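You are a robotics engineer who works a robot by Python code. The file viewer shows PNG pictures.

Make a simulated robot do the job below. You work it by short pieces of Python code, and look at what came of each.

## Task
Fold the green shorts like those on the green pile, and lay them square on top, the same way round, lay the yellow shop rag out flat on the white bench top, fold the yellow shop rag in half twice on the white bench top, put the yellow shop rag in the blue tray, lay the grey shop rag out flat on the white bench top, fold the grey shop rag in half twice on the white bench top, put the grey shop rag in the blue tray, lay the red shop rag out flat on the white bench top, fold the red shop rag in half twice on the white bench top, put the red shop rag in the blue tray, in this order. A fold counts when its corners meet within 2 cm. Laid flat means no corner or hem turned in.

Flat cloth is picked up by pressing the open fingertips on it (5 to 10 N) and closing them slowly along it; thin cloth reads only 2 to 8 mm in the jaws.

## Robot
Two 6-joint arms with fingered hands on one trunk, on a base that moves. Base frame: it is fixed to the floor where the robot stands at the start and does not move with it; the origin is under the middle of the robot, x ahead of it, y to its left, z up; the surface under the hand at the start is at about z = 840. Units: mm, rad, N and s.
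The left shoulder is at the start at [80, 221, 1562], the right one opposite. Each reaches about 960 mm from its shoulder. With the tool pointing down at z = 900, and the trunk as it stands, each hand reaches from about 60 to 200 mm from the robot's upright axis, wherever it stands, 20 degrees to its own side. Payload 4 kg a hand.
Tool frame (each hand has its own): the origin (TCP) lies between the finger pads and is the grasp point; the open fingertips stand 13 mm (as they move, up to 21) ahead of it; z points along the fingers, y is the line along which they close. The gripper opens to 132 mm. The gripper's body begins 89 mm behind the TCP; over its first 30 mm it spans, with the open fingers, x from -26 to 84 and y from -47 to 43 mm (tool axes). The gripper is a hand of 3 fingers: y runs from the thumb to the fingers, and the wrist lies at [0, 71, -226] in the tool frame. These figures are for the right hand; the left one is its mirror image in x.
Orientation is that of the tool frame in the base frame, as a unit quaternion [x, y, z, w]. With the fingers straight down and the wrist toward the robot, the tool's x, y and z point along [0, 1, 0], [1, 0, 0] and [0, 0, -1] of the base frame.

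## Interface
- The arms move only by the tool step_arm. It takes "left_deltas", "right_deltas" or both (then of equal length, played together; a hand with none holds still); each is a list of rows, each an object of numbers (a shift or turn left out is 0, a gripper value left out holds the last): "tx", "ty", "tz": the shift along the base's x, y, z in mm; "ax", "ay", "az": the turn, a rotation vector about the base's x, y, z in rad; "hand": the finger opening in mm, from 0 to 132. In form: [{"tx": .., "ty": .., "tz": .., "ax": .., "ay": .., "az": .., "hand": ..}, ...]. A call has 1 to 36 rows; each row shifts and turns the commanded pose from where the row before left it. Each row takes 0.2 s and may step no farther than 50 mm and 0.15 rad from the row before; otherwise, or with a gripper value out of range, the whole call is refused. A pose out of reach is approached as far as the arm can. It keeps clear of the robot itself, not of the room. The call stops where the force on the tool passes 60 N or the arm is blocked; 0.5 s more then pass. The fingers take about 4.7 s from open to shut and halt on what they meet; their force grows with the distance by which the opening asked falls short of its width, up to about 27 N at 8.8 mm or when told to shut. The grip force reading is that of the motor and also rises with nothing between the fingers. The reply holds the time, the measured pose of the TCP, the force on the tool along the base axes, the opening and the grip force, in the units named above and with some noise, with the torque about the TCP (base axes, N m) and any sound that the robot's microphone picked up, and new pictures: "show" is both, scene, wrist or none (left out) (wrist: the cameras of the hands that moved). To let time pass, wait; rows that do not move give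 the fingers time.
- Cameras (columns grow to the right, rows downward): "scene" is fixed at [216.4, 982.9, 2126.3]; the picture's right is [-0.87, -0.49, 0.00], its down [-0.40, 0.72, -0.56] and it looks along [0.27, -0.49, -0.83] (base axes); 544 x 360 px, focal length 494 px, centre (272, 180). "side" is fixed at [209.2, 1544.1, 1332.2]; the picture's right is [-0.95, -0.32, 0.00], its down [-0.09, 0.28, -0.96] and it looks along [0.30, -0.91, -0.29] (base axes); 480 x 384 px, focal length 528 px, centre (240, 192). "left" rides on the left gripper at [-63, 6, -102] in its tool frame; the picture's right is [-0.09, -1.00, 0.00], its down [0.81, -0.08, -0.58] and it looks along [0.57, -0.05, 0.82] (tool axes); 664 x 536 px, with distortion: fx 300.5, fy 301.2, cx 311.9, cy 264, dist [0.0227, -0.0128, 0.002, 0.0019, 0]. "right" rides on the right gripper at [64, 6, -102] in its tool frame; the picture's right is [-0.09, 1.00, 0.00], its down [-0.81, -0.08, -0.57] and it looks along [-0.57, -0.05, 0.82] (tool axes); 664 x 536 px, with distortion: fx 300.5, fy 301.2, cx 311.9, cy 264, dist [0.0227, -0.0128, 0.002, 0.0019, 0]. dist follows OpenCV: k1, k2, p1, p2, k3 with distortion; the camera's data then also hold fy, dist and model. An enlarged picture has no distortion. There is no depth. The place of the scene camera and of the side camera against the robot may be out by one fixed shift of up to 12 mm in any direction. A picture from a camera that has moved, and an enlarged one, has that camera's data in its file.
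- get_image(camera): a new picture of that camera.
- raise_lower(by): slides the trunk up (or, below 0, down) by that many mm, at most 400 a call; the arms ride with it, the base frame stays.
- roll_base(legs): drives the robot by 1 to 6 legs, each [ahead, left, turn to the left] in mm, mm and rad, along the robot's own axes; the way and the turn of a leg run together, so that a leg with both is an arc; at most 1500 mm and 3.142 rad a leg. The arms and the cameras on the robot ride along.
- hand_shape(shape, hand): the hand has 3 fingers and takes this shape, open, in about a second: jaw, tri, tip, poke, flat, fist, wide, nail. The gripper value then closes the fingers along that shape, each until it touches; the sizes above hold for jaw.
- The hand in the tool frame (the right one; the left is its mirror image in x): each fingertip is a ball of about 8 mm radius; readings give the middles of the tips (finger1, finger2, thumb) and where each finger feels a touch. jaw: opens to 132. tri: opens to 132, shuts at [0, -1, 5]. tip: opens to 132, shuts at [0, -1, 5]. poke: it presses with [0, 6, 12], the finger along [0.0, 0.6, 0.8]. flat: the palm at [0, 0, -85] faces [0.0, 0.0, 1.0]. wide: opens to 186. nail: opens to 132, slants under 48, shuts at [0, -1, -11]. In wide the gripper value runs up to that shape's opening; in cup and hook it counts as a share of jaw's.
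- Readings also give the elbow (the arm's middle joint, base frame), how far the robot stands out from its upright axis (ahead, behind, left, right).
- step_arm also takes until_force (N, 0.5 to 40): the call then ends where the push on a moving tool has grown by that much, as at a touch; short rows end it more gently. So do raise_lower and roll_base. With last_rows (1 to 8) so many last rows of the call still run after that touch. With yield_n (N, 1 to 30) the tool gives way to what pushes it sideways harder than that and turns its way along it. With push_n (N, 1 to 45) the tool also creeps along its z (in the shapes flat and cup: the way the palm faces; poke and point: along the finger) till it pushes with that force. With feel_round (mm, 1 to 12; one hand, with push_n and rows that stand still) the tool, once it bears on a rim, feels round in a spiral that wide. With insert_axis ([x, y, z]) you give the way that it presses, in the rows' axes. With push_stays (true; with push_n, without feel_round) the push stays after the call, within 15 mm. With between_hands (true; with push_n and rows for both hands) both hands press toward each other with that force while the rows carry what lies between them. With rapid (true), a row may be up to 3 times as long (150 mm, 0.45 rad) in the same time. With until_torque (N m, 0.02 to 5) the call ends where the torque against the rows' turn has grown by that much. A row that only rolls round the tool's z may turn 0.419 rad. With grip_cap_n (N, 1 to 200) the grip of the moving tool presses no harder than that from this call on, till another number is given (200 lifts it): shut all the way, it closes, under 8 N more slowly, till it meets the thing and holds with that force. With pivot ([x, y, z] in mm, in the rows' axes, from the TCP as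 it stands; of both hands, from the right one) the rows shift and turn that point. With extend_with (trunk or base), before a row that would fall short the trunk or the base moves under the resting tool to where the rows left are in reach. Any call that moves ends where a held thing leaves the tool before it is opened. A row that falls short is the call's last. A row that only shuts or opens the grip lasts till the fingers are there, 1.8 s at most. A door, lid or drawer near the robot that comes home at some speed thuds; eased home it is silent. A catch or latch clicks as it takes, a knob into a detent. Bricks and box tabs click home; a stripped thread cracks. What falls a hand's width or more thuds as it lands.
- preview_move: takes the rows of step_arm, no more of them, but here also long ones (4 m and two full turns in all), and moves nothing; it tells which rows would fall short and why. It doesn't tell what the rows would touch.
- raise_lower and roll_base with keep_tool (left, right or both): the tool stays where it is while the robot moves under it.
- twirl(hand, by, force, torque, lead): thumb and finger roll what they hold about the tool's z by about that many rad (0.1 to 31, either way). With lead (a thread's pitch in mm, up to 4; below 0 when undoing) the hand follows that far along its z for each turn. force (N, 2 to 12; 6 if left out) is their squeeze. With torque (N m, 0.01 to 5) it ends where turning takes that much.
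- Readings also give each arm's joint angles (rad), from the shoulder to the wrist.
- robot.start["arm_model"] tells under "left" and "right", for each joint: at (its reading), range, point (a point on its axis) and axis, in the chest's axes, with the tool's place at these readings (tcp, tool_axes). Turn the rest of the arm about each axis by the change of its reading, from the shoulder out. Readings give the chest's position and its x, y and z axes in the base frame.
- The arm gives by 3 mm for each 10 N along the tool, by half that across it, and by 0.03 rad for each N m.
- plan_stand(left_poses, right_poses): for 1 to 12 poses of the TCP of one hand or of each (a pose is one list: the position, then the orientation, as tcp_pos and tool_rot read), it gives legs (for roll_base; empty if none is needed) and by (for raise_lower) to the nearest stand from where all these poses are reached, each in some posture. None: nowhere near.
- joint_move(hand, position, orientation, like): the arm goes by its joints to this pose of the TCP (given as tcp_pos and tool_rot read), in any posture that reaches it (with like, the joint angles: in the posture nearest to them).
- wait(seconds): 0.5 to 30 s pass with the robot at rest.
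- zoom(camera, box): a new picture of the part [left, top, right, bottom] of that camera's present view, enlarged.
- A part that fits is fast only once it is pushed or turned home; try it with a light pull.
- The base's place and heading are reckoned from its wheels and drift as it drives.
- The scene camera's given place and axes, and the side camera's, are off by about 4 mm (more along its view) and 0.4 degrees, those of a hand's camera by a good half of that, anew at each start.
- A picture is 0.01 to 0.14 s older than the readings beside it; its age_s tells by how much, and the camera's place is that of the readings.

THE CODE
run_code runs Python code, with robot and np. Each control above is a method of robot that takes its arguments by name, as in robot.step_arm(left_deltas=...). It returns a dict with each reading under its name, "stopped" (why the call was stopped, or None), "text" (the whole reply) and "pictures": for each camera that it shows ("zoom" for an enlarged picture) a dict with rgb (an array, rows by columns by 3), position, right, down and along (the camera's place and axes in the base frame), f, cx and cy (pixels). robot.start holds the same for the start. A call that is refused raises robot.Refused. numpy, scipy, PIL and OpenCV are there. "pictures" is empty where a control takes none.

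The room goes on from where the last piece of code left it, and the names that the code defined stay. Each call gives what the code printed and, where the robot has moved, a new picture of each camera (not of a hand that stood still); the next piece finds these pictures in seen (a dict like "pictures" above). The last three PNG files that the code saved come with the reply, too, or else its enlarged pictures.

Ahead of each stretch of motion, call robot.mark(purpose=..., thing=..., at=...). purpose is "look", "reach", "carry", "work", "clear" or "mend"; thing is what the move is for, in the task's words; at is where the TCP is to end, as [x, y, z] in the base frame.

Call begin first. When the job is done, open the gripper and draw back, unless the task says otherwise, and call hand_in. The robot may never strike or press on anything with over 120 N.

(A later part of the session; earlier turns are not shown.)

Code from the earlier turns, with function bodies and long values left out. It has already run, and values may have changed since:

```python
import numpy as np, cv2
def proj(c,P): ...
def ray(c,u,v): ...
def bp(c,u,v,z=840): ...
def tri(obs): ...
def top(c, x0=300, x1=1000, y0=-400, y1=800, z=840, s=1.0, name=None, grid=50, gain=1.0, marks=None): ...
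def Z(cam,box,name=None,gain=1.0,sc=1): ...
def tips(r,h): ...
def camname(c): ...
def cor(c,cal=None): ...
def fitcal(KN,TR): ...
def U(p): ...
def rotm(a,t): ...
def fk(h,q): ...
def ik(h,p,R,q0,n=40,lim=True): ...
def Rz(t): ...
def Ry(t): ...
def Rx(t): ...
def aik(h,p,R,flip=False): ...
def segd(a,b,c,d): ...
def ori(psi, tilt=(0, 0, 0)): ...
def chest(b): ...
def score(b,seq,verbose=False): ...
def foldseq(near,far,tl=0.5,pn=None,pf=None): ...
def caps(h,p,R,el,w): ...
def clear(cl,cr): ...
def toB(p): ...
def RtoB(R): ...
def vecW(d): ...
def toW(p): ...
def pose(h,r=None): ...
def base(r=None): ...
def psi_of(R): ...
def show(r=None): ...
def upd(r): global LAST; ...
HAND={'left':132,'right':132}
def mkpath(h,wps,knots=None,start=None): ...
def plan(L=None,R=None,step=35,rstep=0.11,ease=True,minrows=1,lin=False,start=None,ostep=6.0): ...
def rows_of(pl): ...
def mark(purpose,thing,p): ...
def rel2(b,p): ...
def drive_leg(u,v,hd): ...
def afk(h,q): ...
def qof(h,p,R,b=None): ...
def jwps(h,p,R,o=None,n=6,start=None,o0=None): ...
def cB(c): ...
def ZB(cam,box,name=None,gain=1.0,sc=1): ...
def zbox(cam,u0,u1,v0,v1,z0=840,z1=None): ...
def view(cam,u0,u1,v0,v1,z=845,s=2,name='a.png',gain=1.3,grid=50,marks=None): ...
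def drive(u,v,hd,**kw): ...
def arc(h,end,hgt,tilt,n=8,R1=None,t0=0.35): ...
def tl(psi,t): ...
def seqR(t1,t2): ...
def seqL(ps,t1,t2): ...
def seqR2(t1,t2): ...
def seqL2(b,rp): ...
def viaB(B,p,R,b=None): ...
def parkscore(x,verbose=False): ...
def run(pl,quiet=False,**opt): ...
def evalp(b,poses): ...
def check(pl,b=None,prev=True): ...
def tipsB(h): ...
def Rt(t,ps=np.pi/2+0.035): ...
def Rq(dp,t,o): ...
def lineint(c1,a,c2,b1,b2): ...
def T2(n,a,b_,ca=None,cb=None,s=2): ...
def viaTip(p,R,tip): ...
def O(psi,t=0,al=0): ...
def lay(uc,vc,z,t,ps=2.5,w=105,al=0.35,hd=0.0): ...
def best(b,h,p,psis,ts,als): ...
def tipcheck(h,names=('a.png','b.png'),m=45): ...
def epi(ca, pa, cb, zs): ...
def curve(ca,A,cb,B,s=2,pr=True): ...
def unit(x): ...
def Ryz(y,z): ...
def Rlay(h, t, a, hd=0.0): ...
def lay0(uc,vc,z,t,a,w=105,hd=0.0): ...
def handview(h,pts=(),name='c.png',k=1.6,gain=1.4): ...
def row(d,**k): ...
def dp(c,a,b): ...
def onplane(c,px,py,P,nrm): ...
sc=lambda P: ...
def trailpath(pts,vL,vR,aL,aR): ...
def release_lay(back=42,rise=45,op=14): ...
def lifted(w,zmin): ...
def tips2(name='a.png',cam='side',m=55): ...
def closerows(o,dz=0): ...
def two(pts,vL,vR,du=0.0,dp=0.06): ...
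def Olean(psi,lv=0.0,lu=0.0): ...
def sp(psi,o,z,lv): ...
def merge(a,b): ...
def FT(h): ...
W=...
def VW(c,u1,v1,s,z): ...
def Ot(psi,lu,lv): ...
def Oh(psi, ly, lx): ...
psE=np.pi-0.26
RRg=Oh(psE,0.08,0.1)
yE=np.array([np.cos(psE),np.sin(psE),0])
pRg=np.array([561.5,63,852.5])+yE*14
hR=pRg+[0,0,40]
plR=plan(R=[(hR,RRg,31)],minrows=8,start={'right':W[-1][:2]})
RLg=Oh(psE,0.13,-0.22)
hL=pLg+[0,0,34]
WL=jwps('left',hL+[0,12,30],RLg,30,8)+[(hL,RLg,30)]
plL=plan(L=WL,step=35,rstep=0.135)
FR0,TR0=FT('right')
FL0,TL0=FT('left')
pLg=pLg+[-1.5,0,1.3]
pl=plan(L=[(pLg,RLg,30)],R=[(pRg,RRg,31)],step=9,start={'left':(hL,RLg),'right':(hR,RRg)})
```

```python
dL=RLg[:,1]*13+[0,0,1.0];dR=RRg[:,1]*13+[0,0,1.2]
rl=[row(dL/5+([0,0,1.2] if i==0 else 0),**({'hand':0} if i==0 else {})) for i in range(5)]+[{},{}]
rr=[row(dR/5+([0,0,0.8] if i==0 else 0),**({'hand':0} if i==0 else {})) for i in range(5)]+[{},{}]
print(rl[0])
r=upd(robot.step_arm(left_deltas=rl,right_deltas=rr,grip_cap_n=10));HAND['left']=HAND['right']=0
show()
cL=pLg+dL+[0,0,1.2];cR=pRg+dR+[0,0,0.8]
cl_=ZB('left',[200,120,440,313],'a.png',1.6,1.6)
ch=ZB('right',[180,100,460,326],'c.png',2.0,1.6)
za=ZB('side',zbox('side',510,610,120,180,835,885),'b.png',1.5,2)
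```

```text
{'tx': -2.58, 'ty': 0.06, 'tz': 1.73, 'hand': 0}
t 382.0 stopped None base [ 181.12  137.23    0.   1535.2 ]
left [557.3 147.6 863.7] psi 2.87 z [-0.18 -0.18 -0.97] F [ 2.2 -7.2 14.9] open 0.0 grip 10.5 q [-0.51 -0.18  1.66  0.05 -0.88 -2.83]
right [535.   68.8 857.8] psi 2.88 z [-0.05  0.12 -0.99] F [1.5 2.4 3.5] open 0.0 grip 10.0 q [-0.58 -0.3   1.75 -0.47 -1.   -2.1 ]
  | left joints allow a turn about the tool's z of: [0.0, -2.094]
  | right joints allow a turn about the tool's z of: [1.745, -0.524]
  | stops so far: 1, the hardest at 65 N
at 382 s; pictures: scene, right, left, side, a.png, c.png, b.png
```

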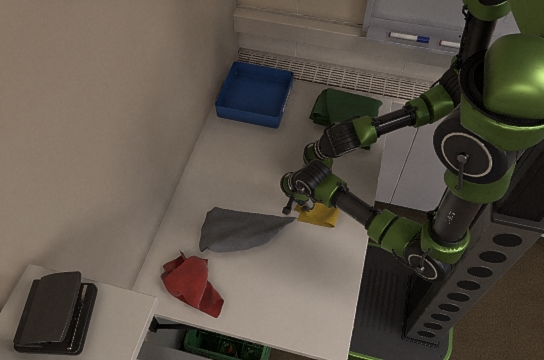

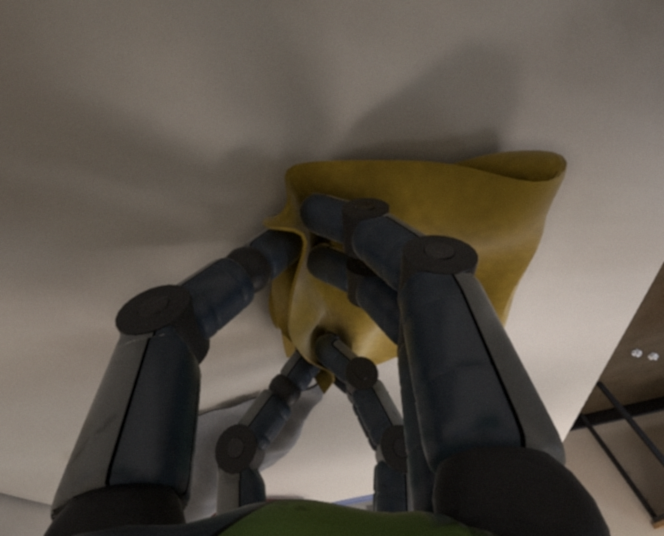

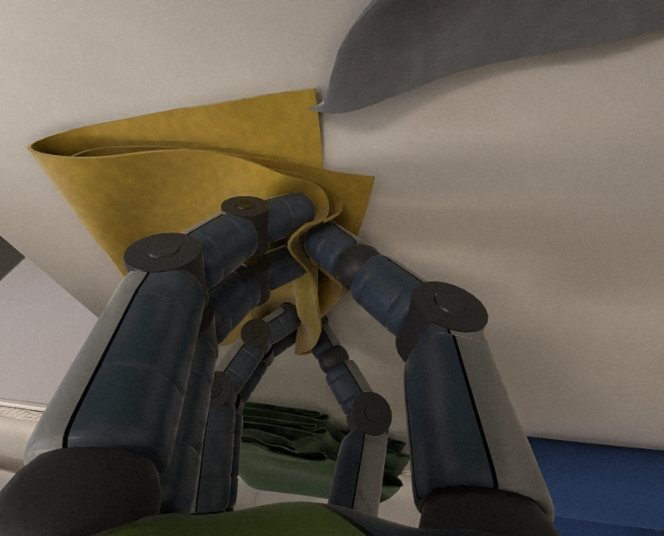

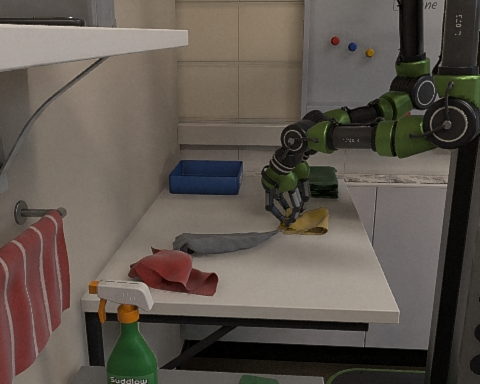

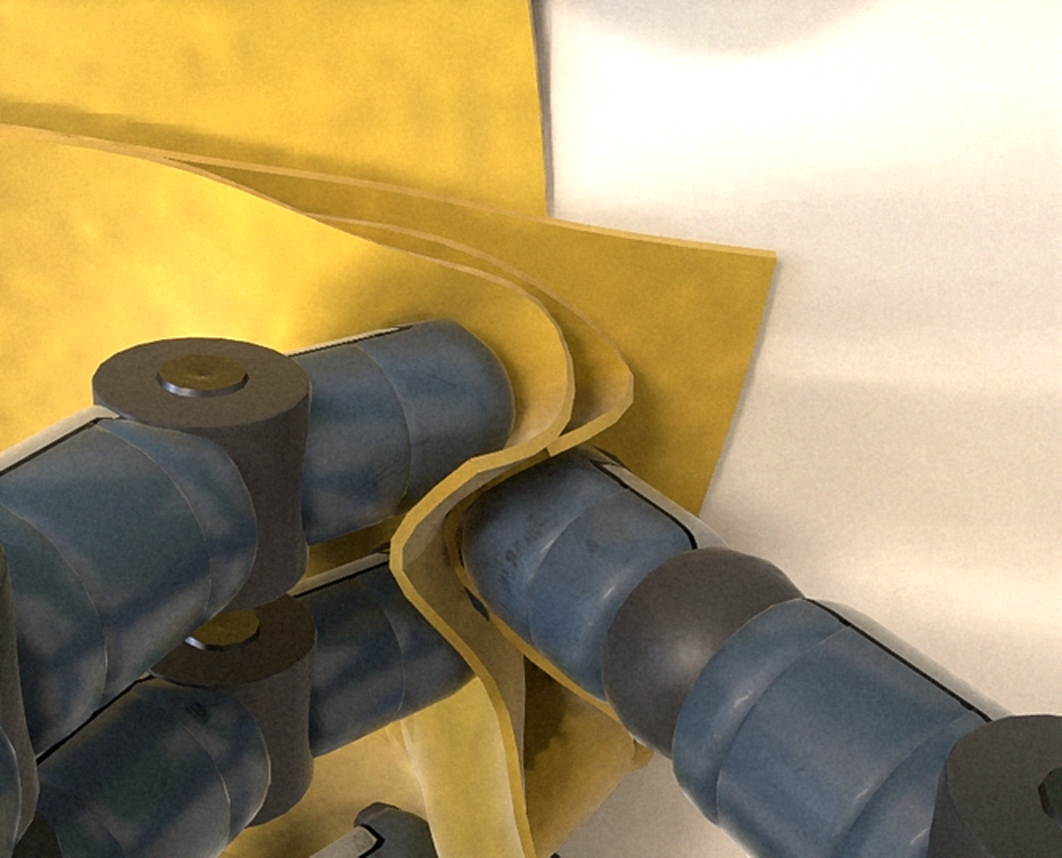

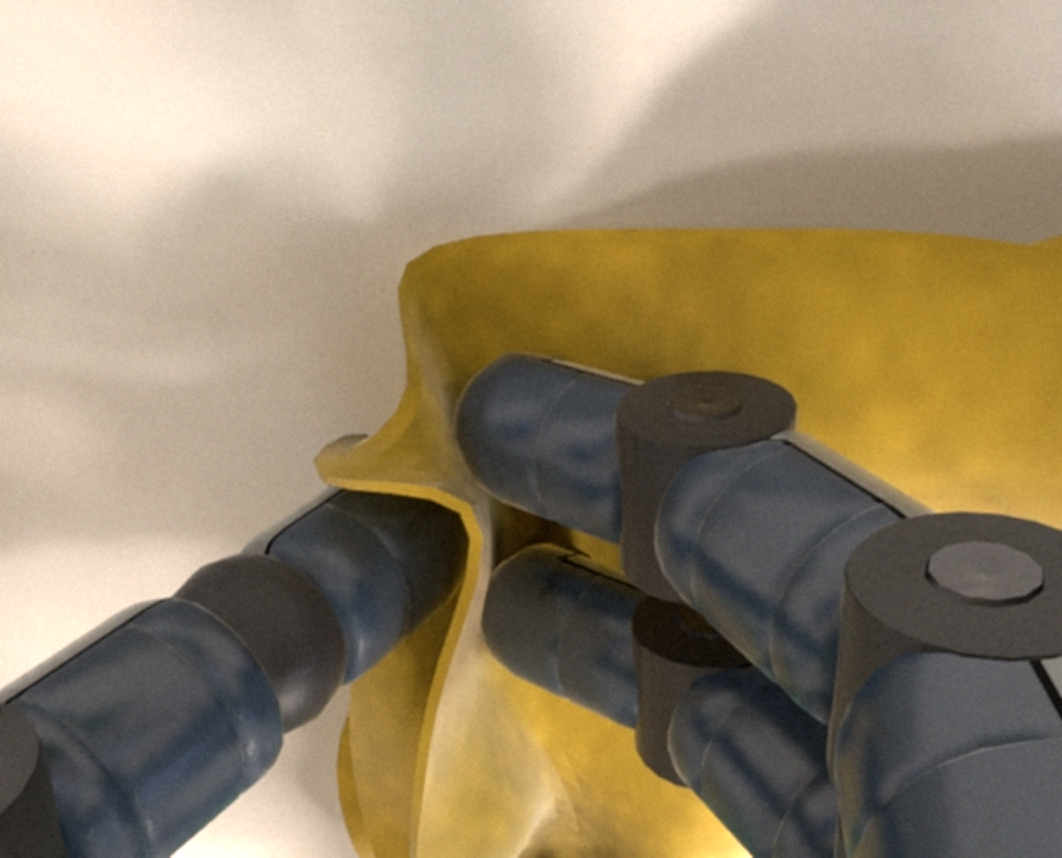

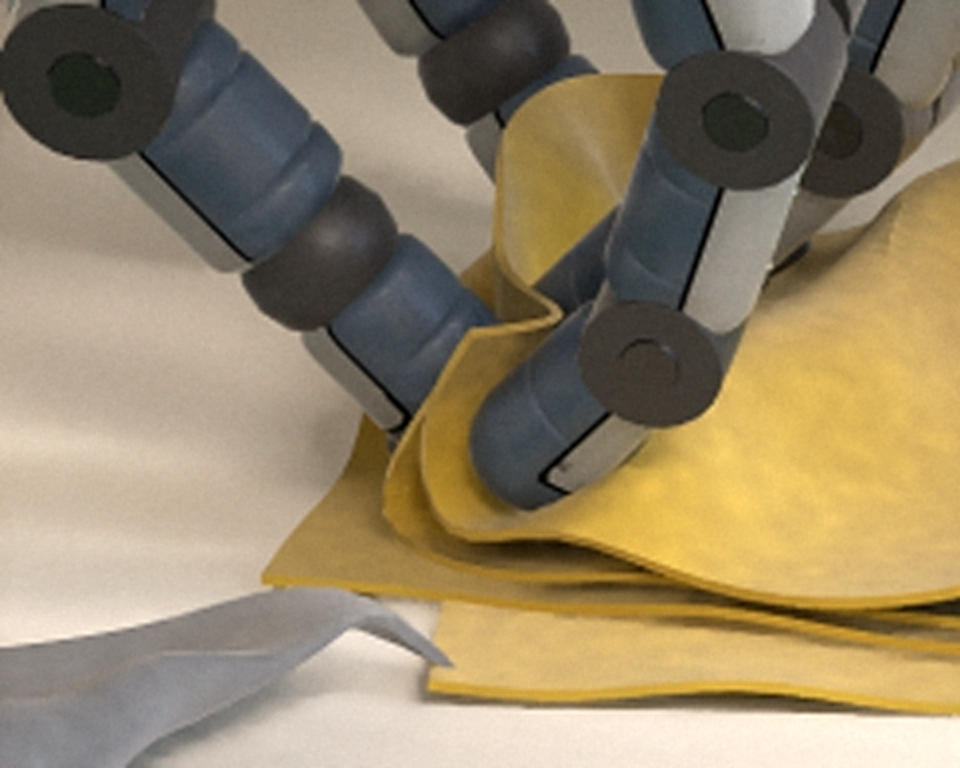

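```python
def pair(u,v,z,psi,ly,sp=82,dz=3,sL=0.22,sR=0.1):
    x=np.array([np.sin(psi),-np.cos(psi),0]);c=np.array([u,v,z],float)
    return (c+x*sp/2+[0,0,dz],Oh(psi,ly,-sL),0),(c-x*sp/2-[0,0,dz],Oh(psi,ly,sR),0)
def pairplan(pts,start,**k):
    P=[pair(*p) for p in pts];return plan(L=[p[0] for p in P],R=[p[1] for p in P],start=start,**k),{'left':P[-1][0][:2],'right':P[-1][1][:2]}
pl,en=pairplan([(545,110,890,psE+0.04,0.08),(548,116,960,np.pi-0.1,0.0),(560,124,1050,np.pi,-0.12),(570,128,1118,np.pi,-0.22)],{'left':(cL,RLg),'right':(cR,RRg)},step=20)
if check(pl):
    mark('mend','yellow shop rag',en['right'][0])
    run(pl)
    za=ZB('side',zbox('side',480,680,60,200,835,1130),'a.png',1.5,2)
    zb=ZB('scene',zbox('scene',480,680,30,250,840,1000),'b.png',1.5,2)
```

```text
rows 16 margin(row,joint) {'left': (0.14, 16, 2), 'right': (0.15, 16, 2)} clear (27, 0)
every row is in reach
t 386.1 stopped None base [ 181.68  137.39    0.   1535.2 ]
left [ 569.4  169.7 1120.9] psi -3.12 z [ 0.21 -0.21 -0.95] F [ 0.8 -8.1 14. ] open 0.0 grip 10.1 q [-0.64 -0.28  2.44 -0.38 -1.29 -2.48]
right [ 569.4   85.9 1115.2] psi 3.13 z [ 0.21  0.1  -0.97] F [ 2.   2.7 -1.7] open 0.0 grip 9.8 q [-0.65 -0.28  2.43 -0.45 -1.34 -2.53]
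  | left joints allow a turn about the tool's z of: [0.349, -1.047]
  | right joints allow a turn about the tool's z of: [1.047, -0.349]
  | stops so far: 1, the hardest at 65 N
at 387 s; pictures: scene, right, left, side, a.png, b.png
```

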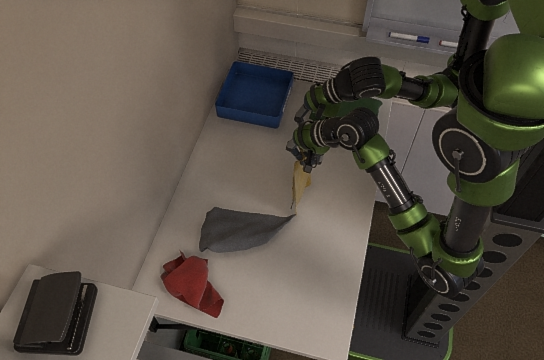

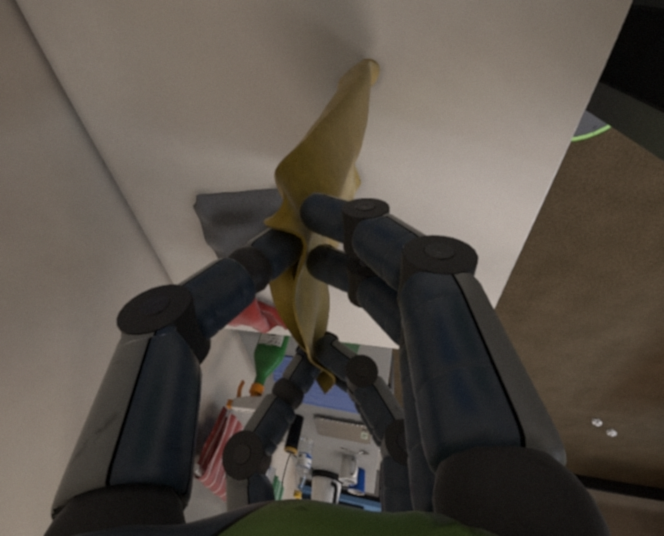

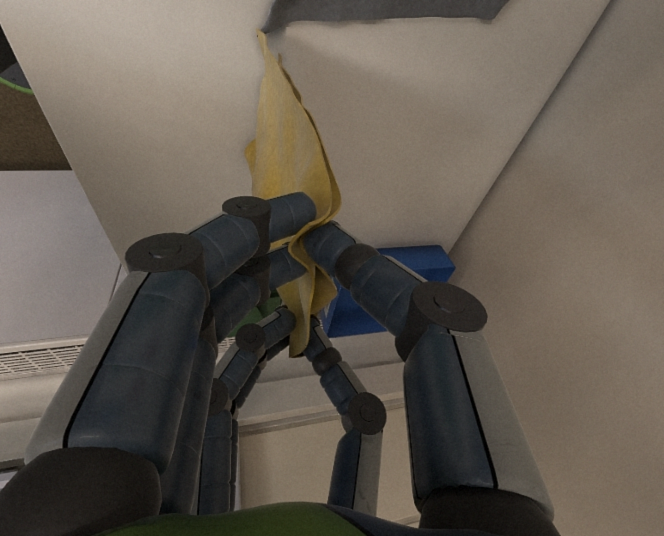

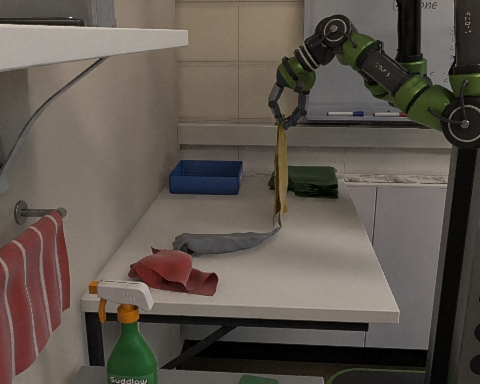

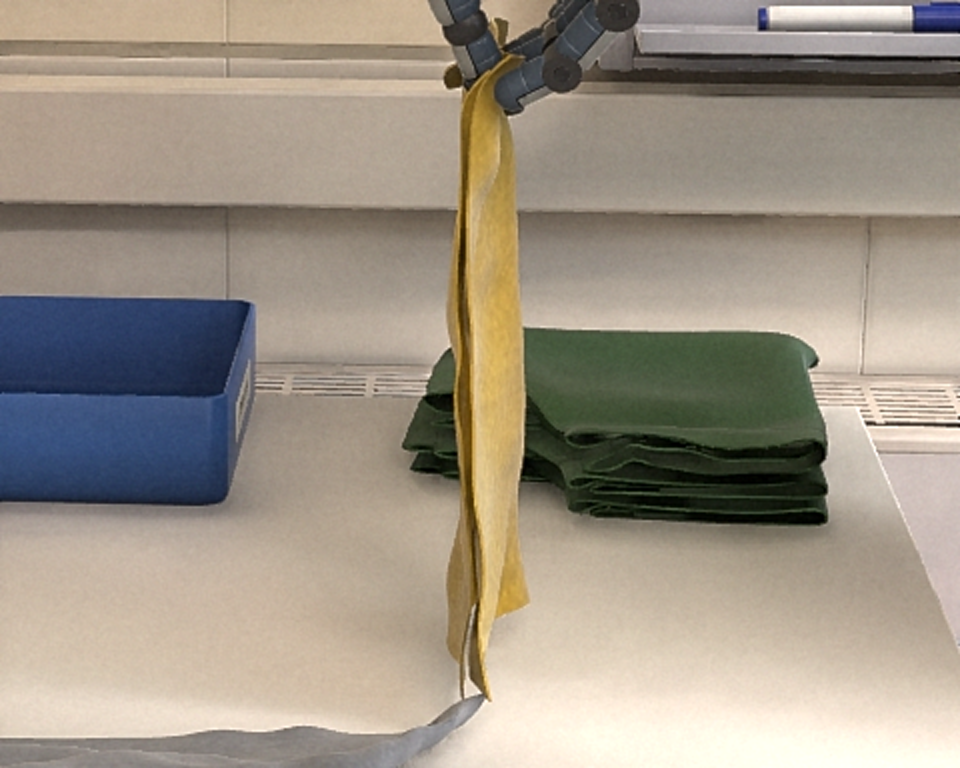

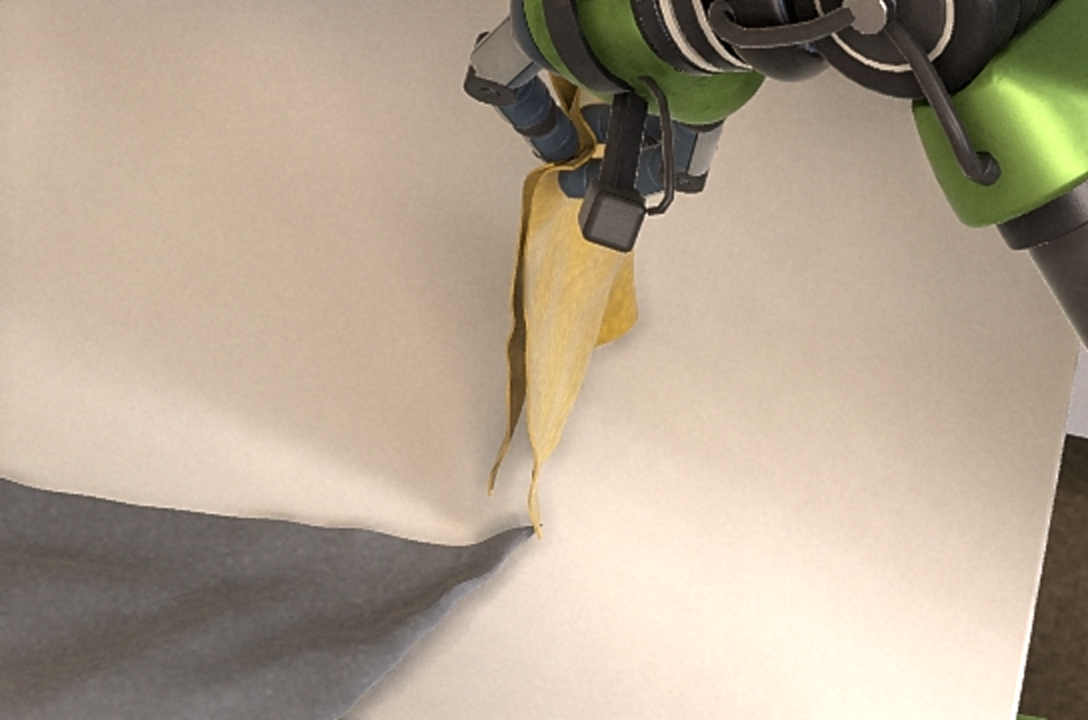

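```python
T2('A',(490,700),(541,538));T2('W',(464,698),(491,495));T2('fold',(527,603),(637,322))
cl_=ZB('left',[220,10,340,107],'a.png',1.6,1.6)
ch=ZB('right',[290,30,420,135],'c.png',2.0,1.6)
```

```text
A [568.3 192.2 857.6] [0.4, 0.4]
W [586.9 175.  853. ] [7.5, 7.5]
fold [550.8  73.5 860.3] [0.4, 0.4]
at 388 s; pictures: a.png, c.png
```

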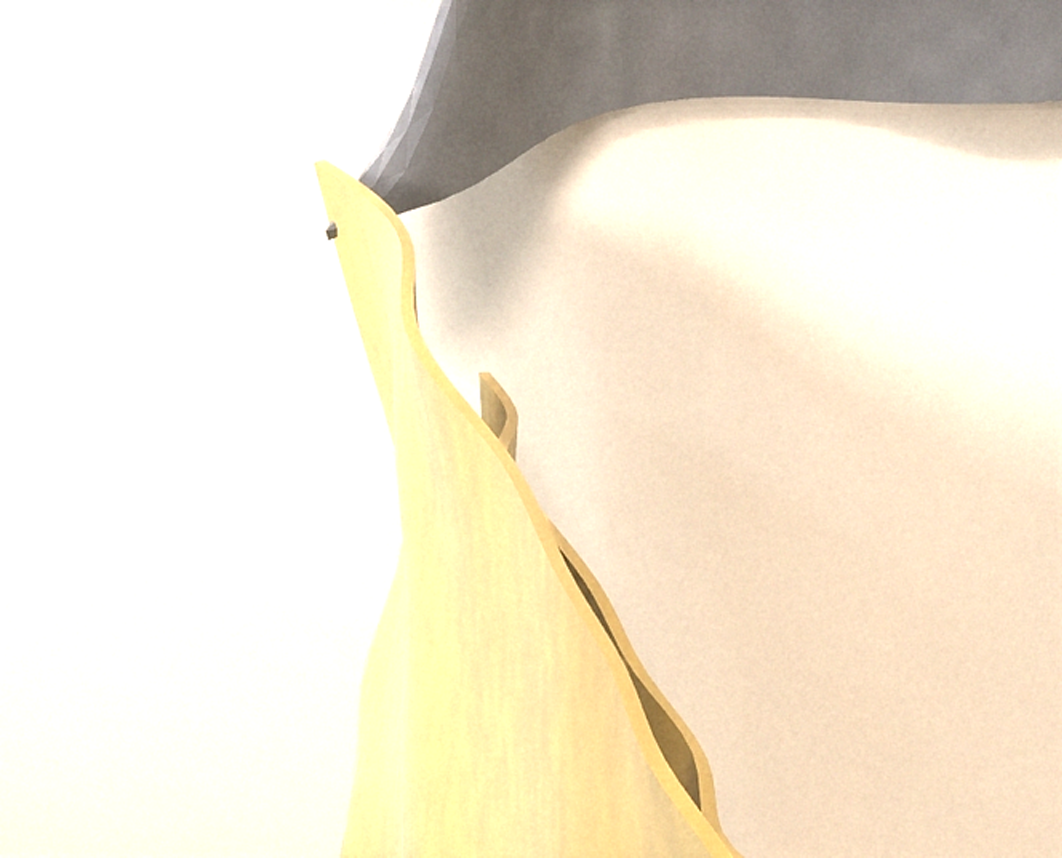

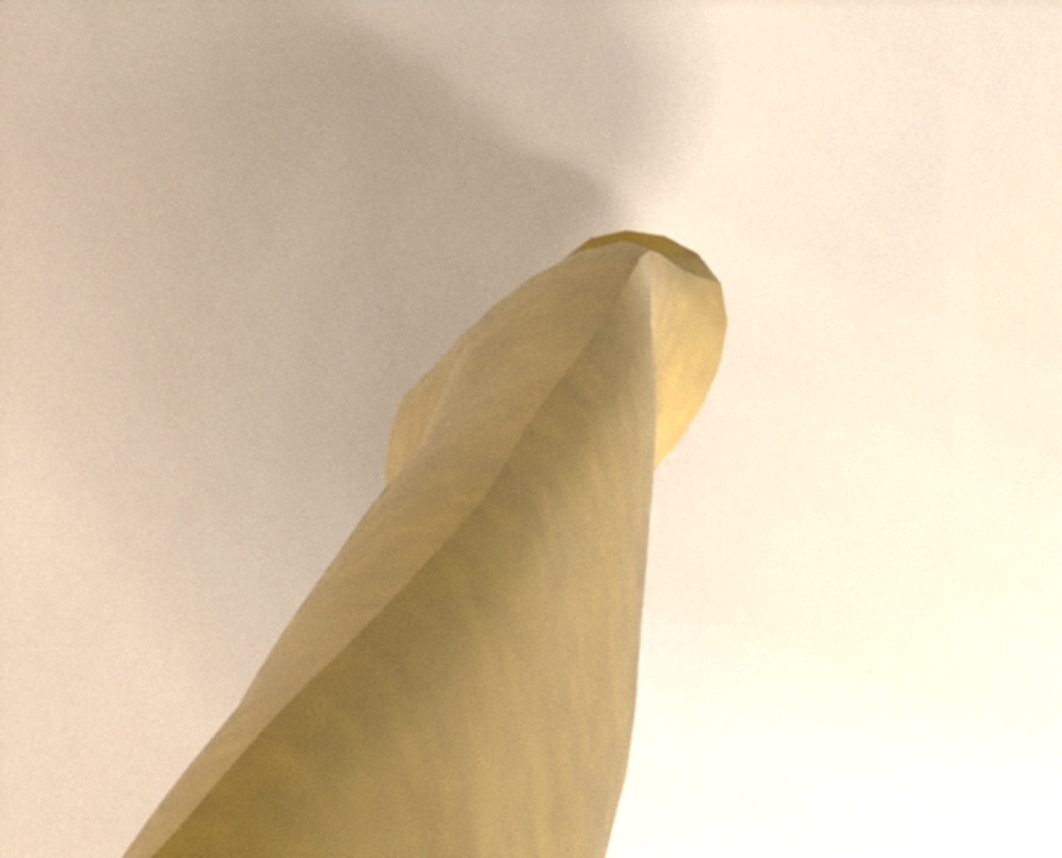

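```python
print('W',tri([(cl_,482/1.6,374/1.6),(zb,491/2,495/2)]),'A',tri([(cl_,318/1.6,162/1.6),(zb,541/2,538/2)]))
pl,en2=pairplan([(567,134,1104,np.pi,-0.24),(548,140,1093,np.pi,-0.27),(520,143,1074,np.pi,-0.28),(488,143,1034,np.pi,-0.26),(462,143,985,np.pi,-0.2)],en,step=14)
if check(pl):
    mark('work','yellow shop rag',en2['right'][0])
    run(pl);en=en2
    za=ZB('side',zbox('side',420,640,60,220,835,1000),'a.png',1.5,2)
    zb=view('scene',400,650,20,280,843,3.4,'b.png')
```

```text
W (array([590. , 170.7, 846.5]), [5.1, 5.1]) A (array([567.4, 190.2, 854.1]), [0.7, 0.7])
rows 15 margin(row,joint) {'left': (0.14, 6, 2), 'right': (0.15, 0, 2)} clear (28, 4)
every row is in reach
t 392.0 stopped None base [ 180.75  137.43    0.   1535.2 ]
left [461.8 184.3 987.9] psi -3.12 z [ 0.2  -0.21 -0.96] F [ 1.4 -6.9 14.6] open 0.0 grip 9.9 q [-0.97 -0.63  2.25 -0.72 -1.01 -1.89]
right [461.3 100.9 982.6] psi 3.13 z [ 0.2   0.1  -0.97] F [ 2.8  2.3 -1.4] open 0.0 grip 9.6 q [-1.08 -0.54  2.2  -0.79 -1.2  -1.89]
  | left joints allow a turn about the tool's z of: [0.524, -1.396]
  | right joints allow a turn about the tool's z of: [1.222, -0.698]
  | stops so far: 1, the hardest at 65 N
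at 392 s; pictures: scene, right, left, side, a.png, b.png
```

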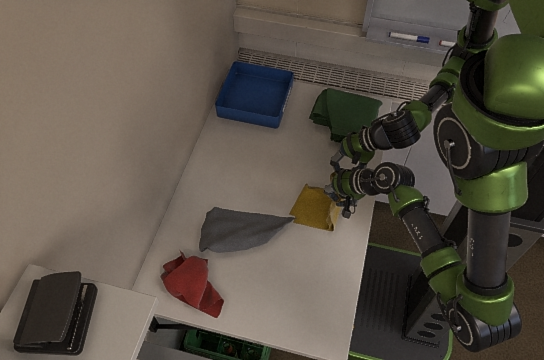

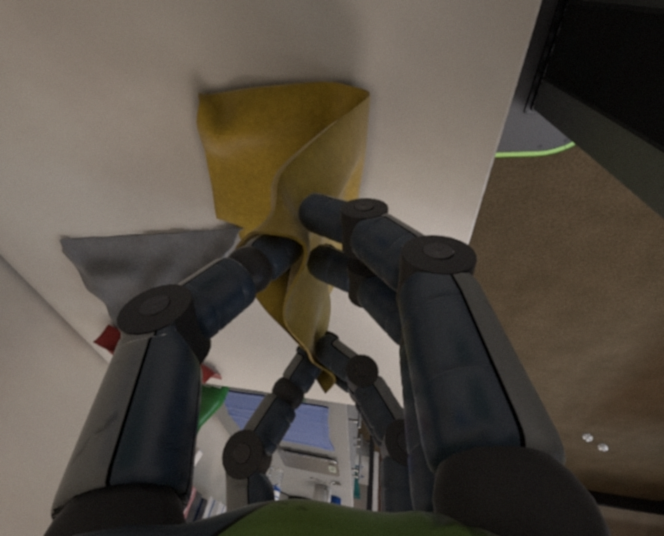

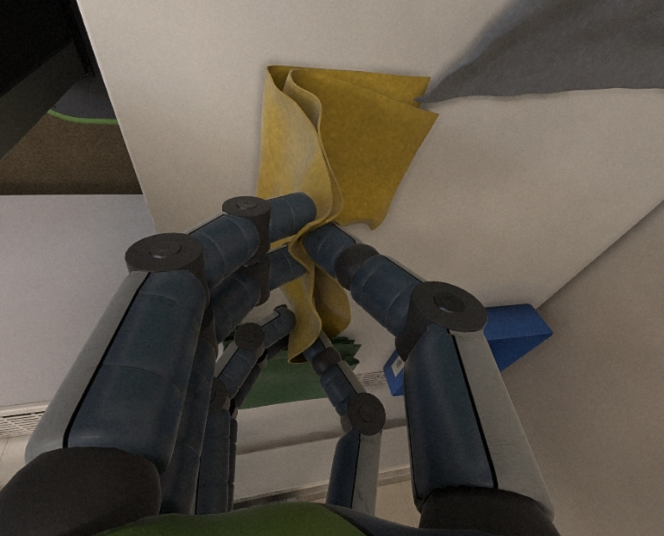

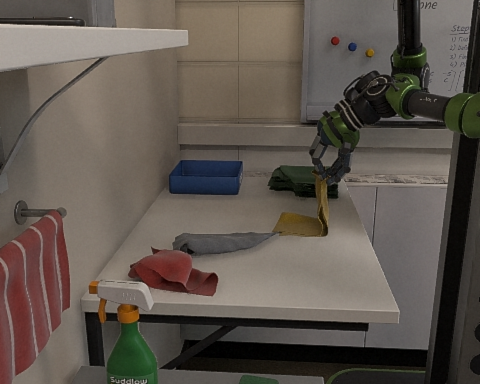

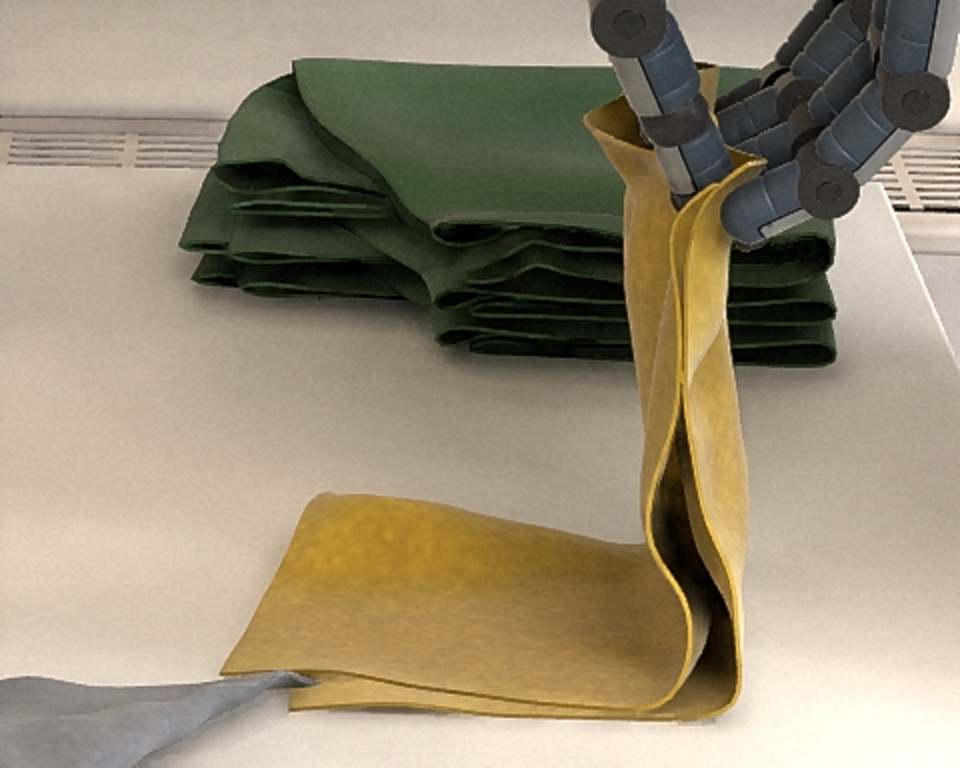

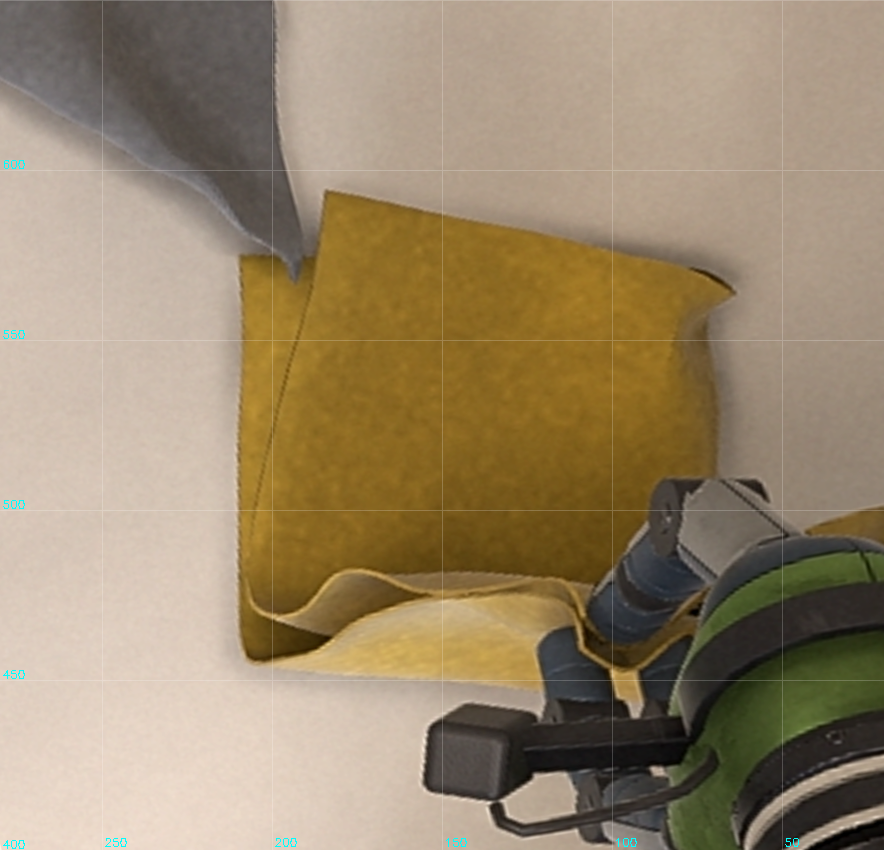

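```python
cl_=ZB('left',[385,55,475,128],'a.png',1.7,2)
za=ZB('side',zbox('side',550,610,170,220,838,860),'b.png',1.5,2)
zb=ZB('scene',zbox('scene',550,610,170,220,840,850),'c.png',1.5,2)
```

```text
at 392 s; pictures: a.png, b.png, c.png
```

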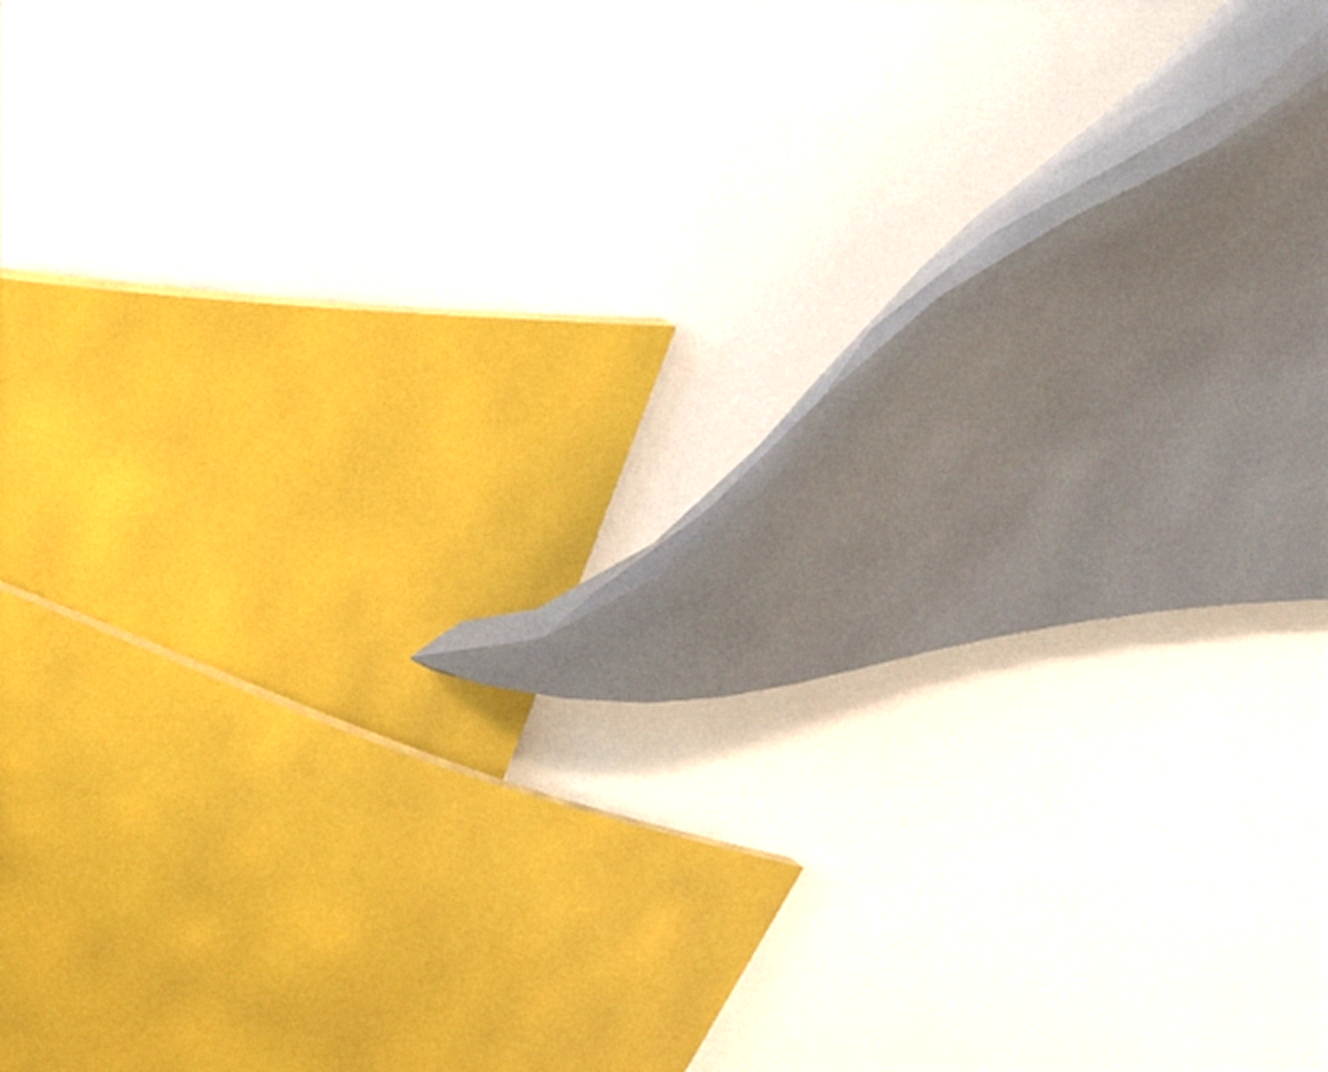

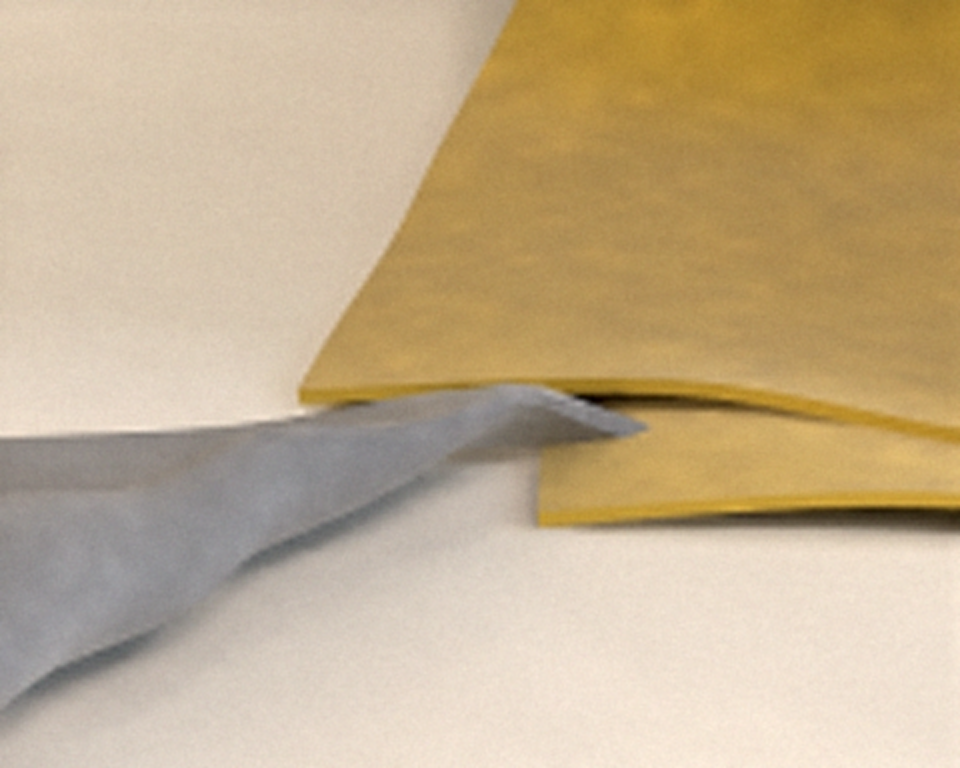

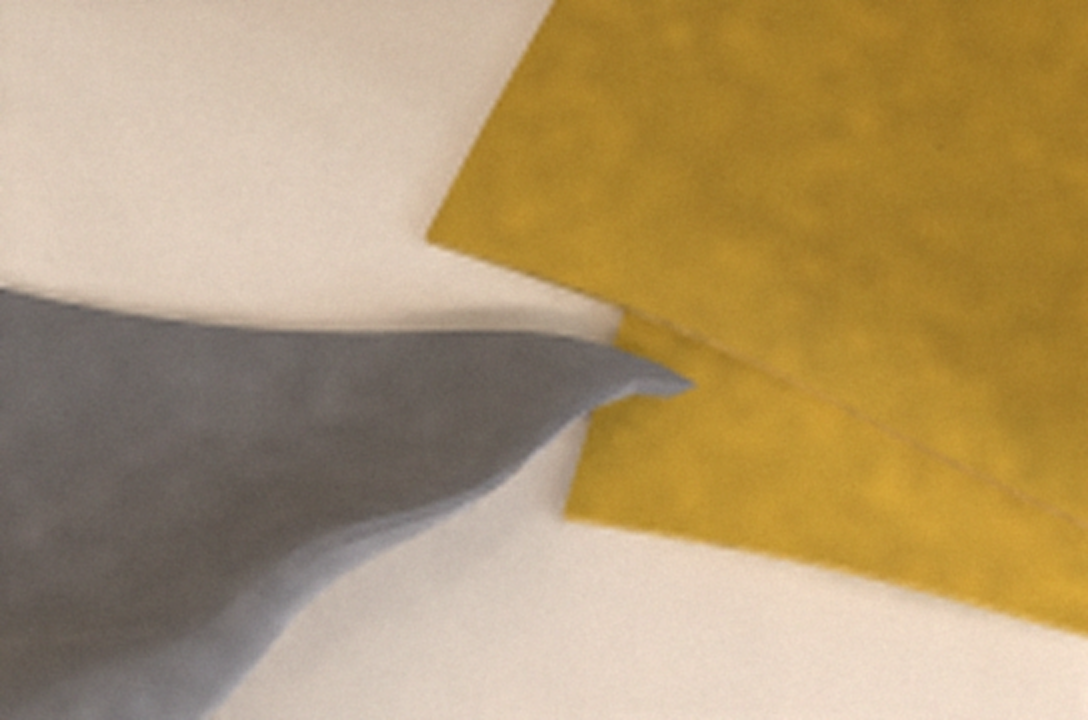

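```python
for nm,a,b,c in[('tip',(411,658),(646,427),(695,384)),('A',(675,325),(541,514),(566,518)),('W',(802,868),(301,390),(427,239))]:
    print(nm,tri([(cl_,a[0]/2,a[1]/2),(za,b[0]/2,b[1]/2)]),tri([(za,b[0]/2,b[1]/2),(zb,c[0]/2,c[1]/2)]),tri([(cl_,a[0]/2,a[1]/2),(za,b[0]/2,b[1]/2),(zb,c[0]/2,c[1]/2)]))
x=ZB('left',[405,88,435,112],'a.png',1.7,2)
x=ZB('side',zbox('side',560,585,185,210,839,850),'b.png',1.5,2)
```

```text
tip (array([565.8, 191.4, 842.6]), [1.4, 1.4]) (array([566.7, 193.8, 844.4]), [0.3, 0.3]) (array([566.1, 192. , 842.5]), [1.6, 1.4, 0.9])
A (array([574.4, 207.1, 841.3]), [1.1, 1.1]) (array([575.1, 209.8, 843.1]), [0.2, 0.2]) (array([574.7, 207.8, 841.2]), [1.3, 1.2, 1.0])
W (array([593.5, 181.6, 841.2]), [1.1, 1.1]) (array([594.2, 184.3, 842.9]), [0.1, 0.1]) (array([593.8, 182.2, 841.1]), [1.3, 1.2, 1.0])
at 392 s; pictures: a.png, b.png
```

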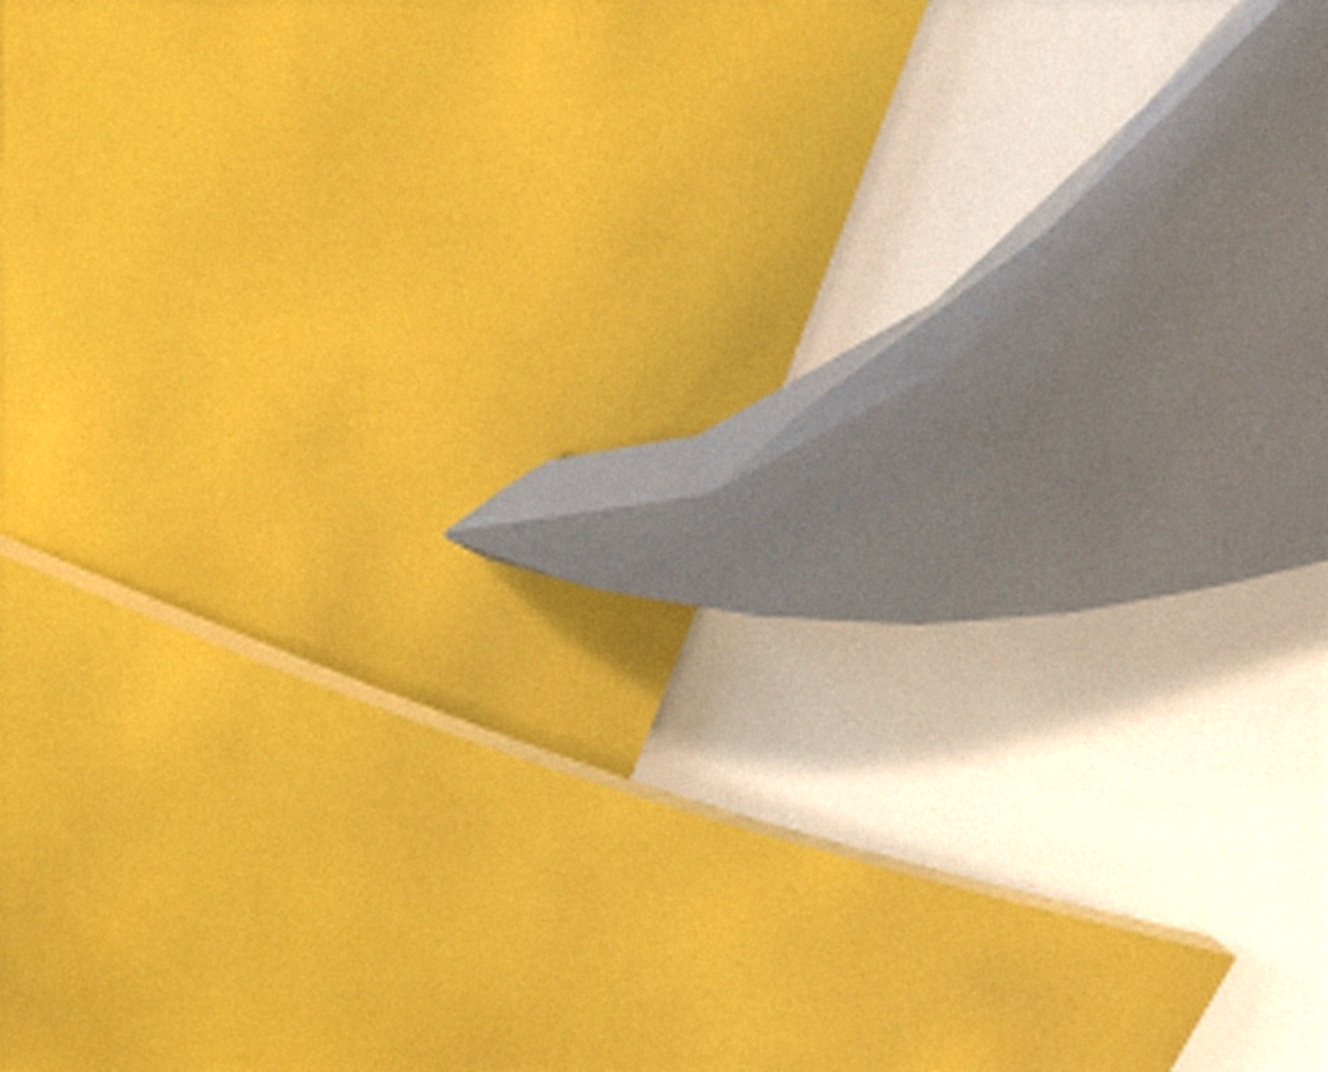

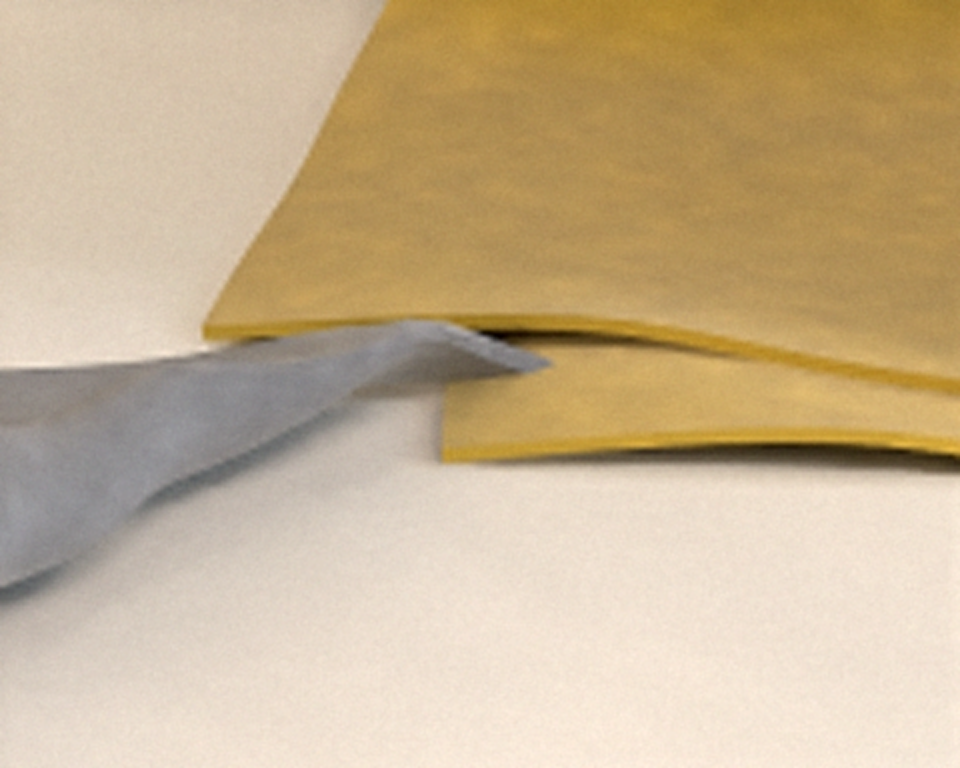

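```python
cR_=handview('right',[], 'c.png',gain=2.0);cL_=handview('left',[], 'a.png',gain=2.0)
for p_ in[(587,437),(603,447),(590,490),(664,500),(664,300),(664,160),(500,155),(575,143)]:
    print(p_,bp(cR_,*p_,0))
im=robot.get_image(camera='scene')['pictures']['scene'];cs_=cB(im)
for p_ in[(544,360),(544,300),(544,200),(480,360)]: print(p_,bp(cs_,*p_,0))
```

```text
(587, 437) [-965.5 2401.1    0. ]
(603, 447) [-1106.9  2516.7     0. ]
(590, 490) [-1391.   3380.1     0. ]
(664, 500) [-1908.2  3348.      0. ]
(664, 300) [-694.7 1086.     0. ]
(664, 160) [-386.5  497.2    0. ]
(500, 155) [ 65.1 470.1   0. ]
(575, 143) [-131.6  439.1    0. ]
(544, 360) [-501.2  126.5    0. ]
(544, 300) [-512.5 -141.9    0. ]
(544, 200) [-535.3 -682.4    0. ]
(480, 360) [-244.5  192.5    0. ]
at 392 s; pictures: c.png, a.png
```

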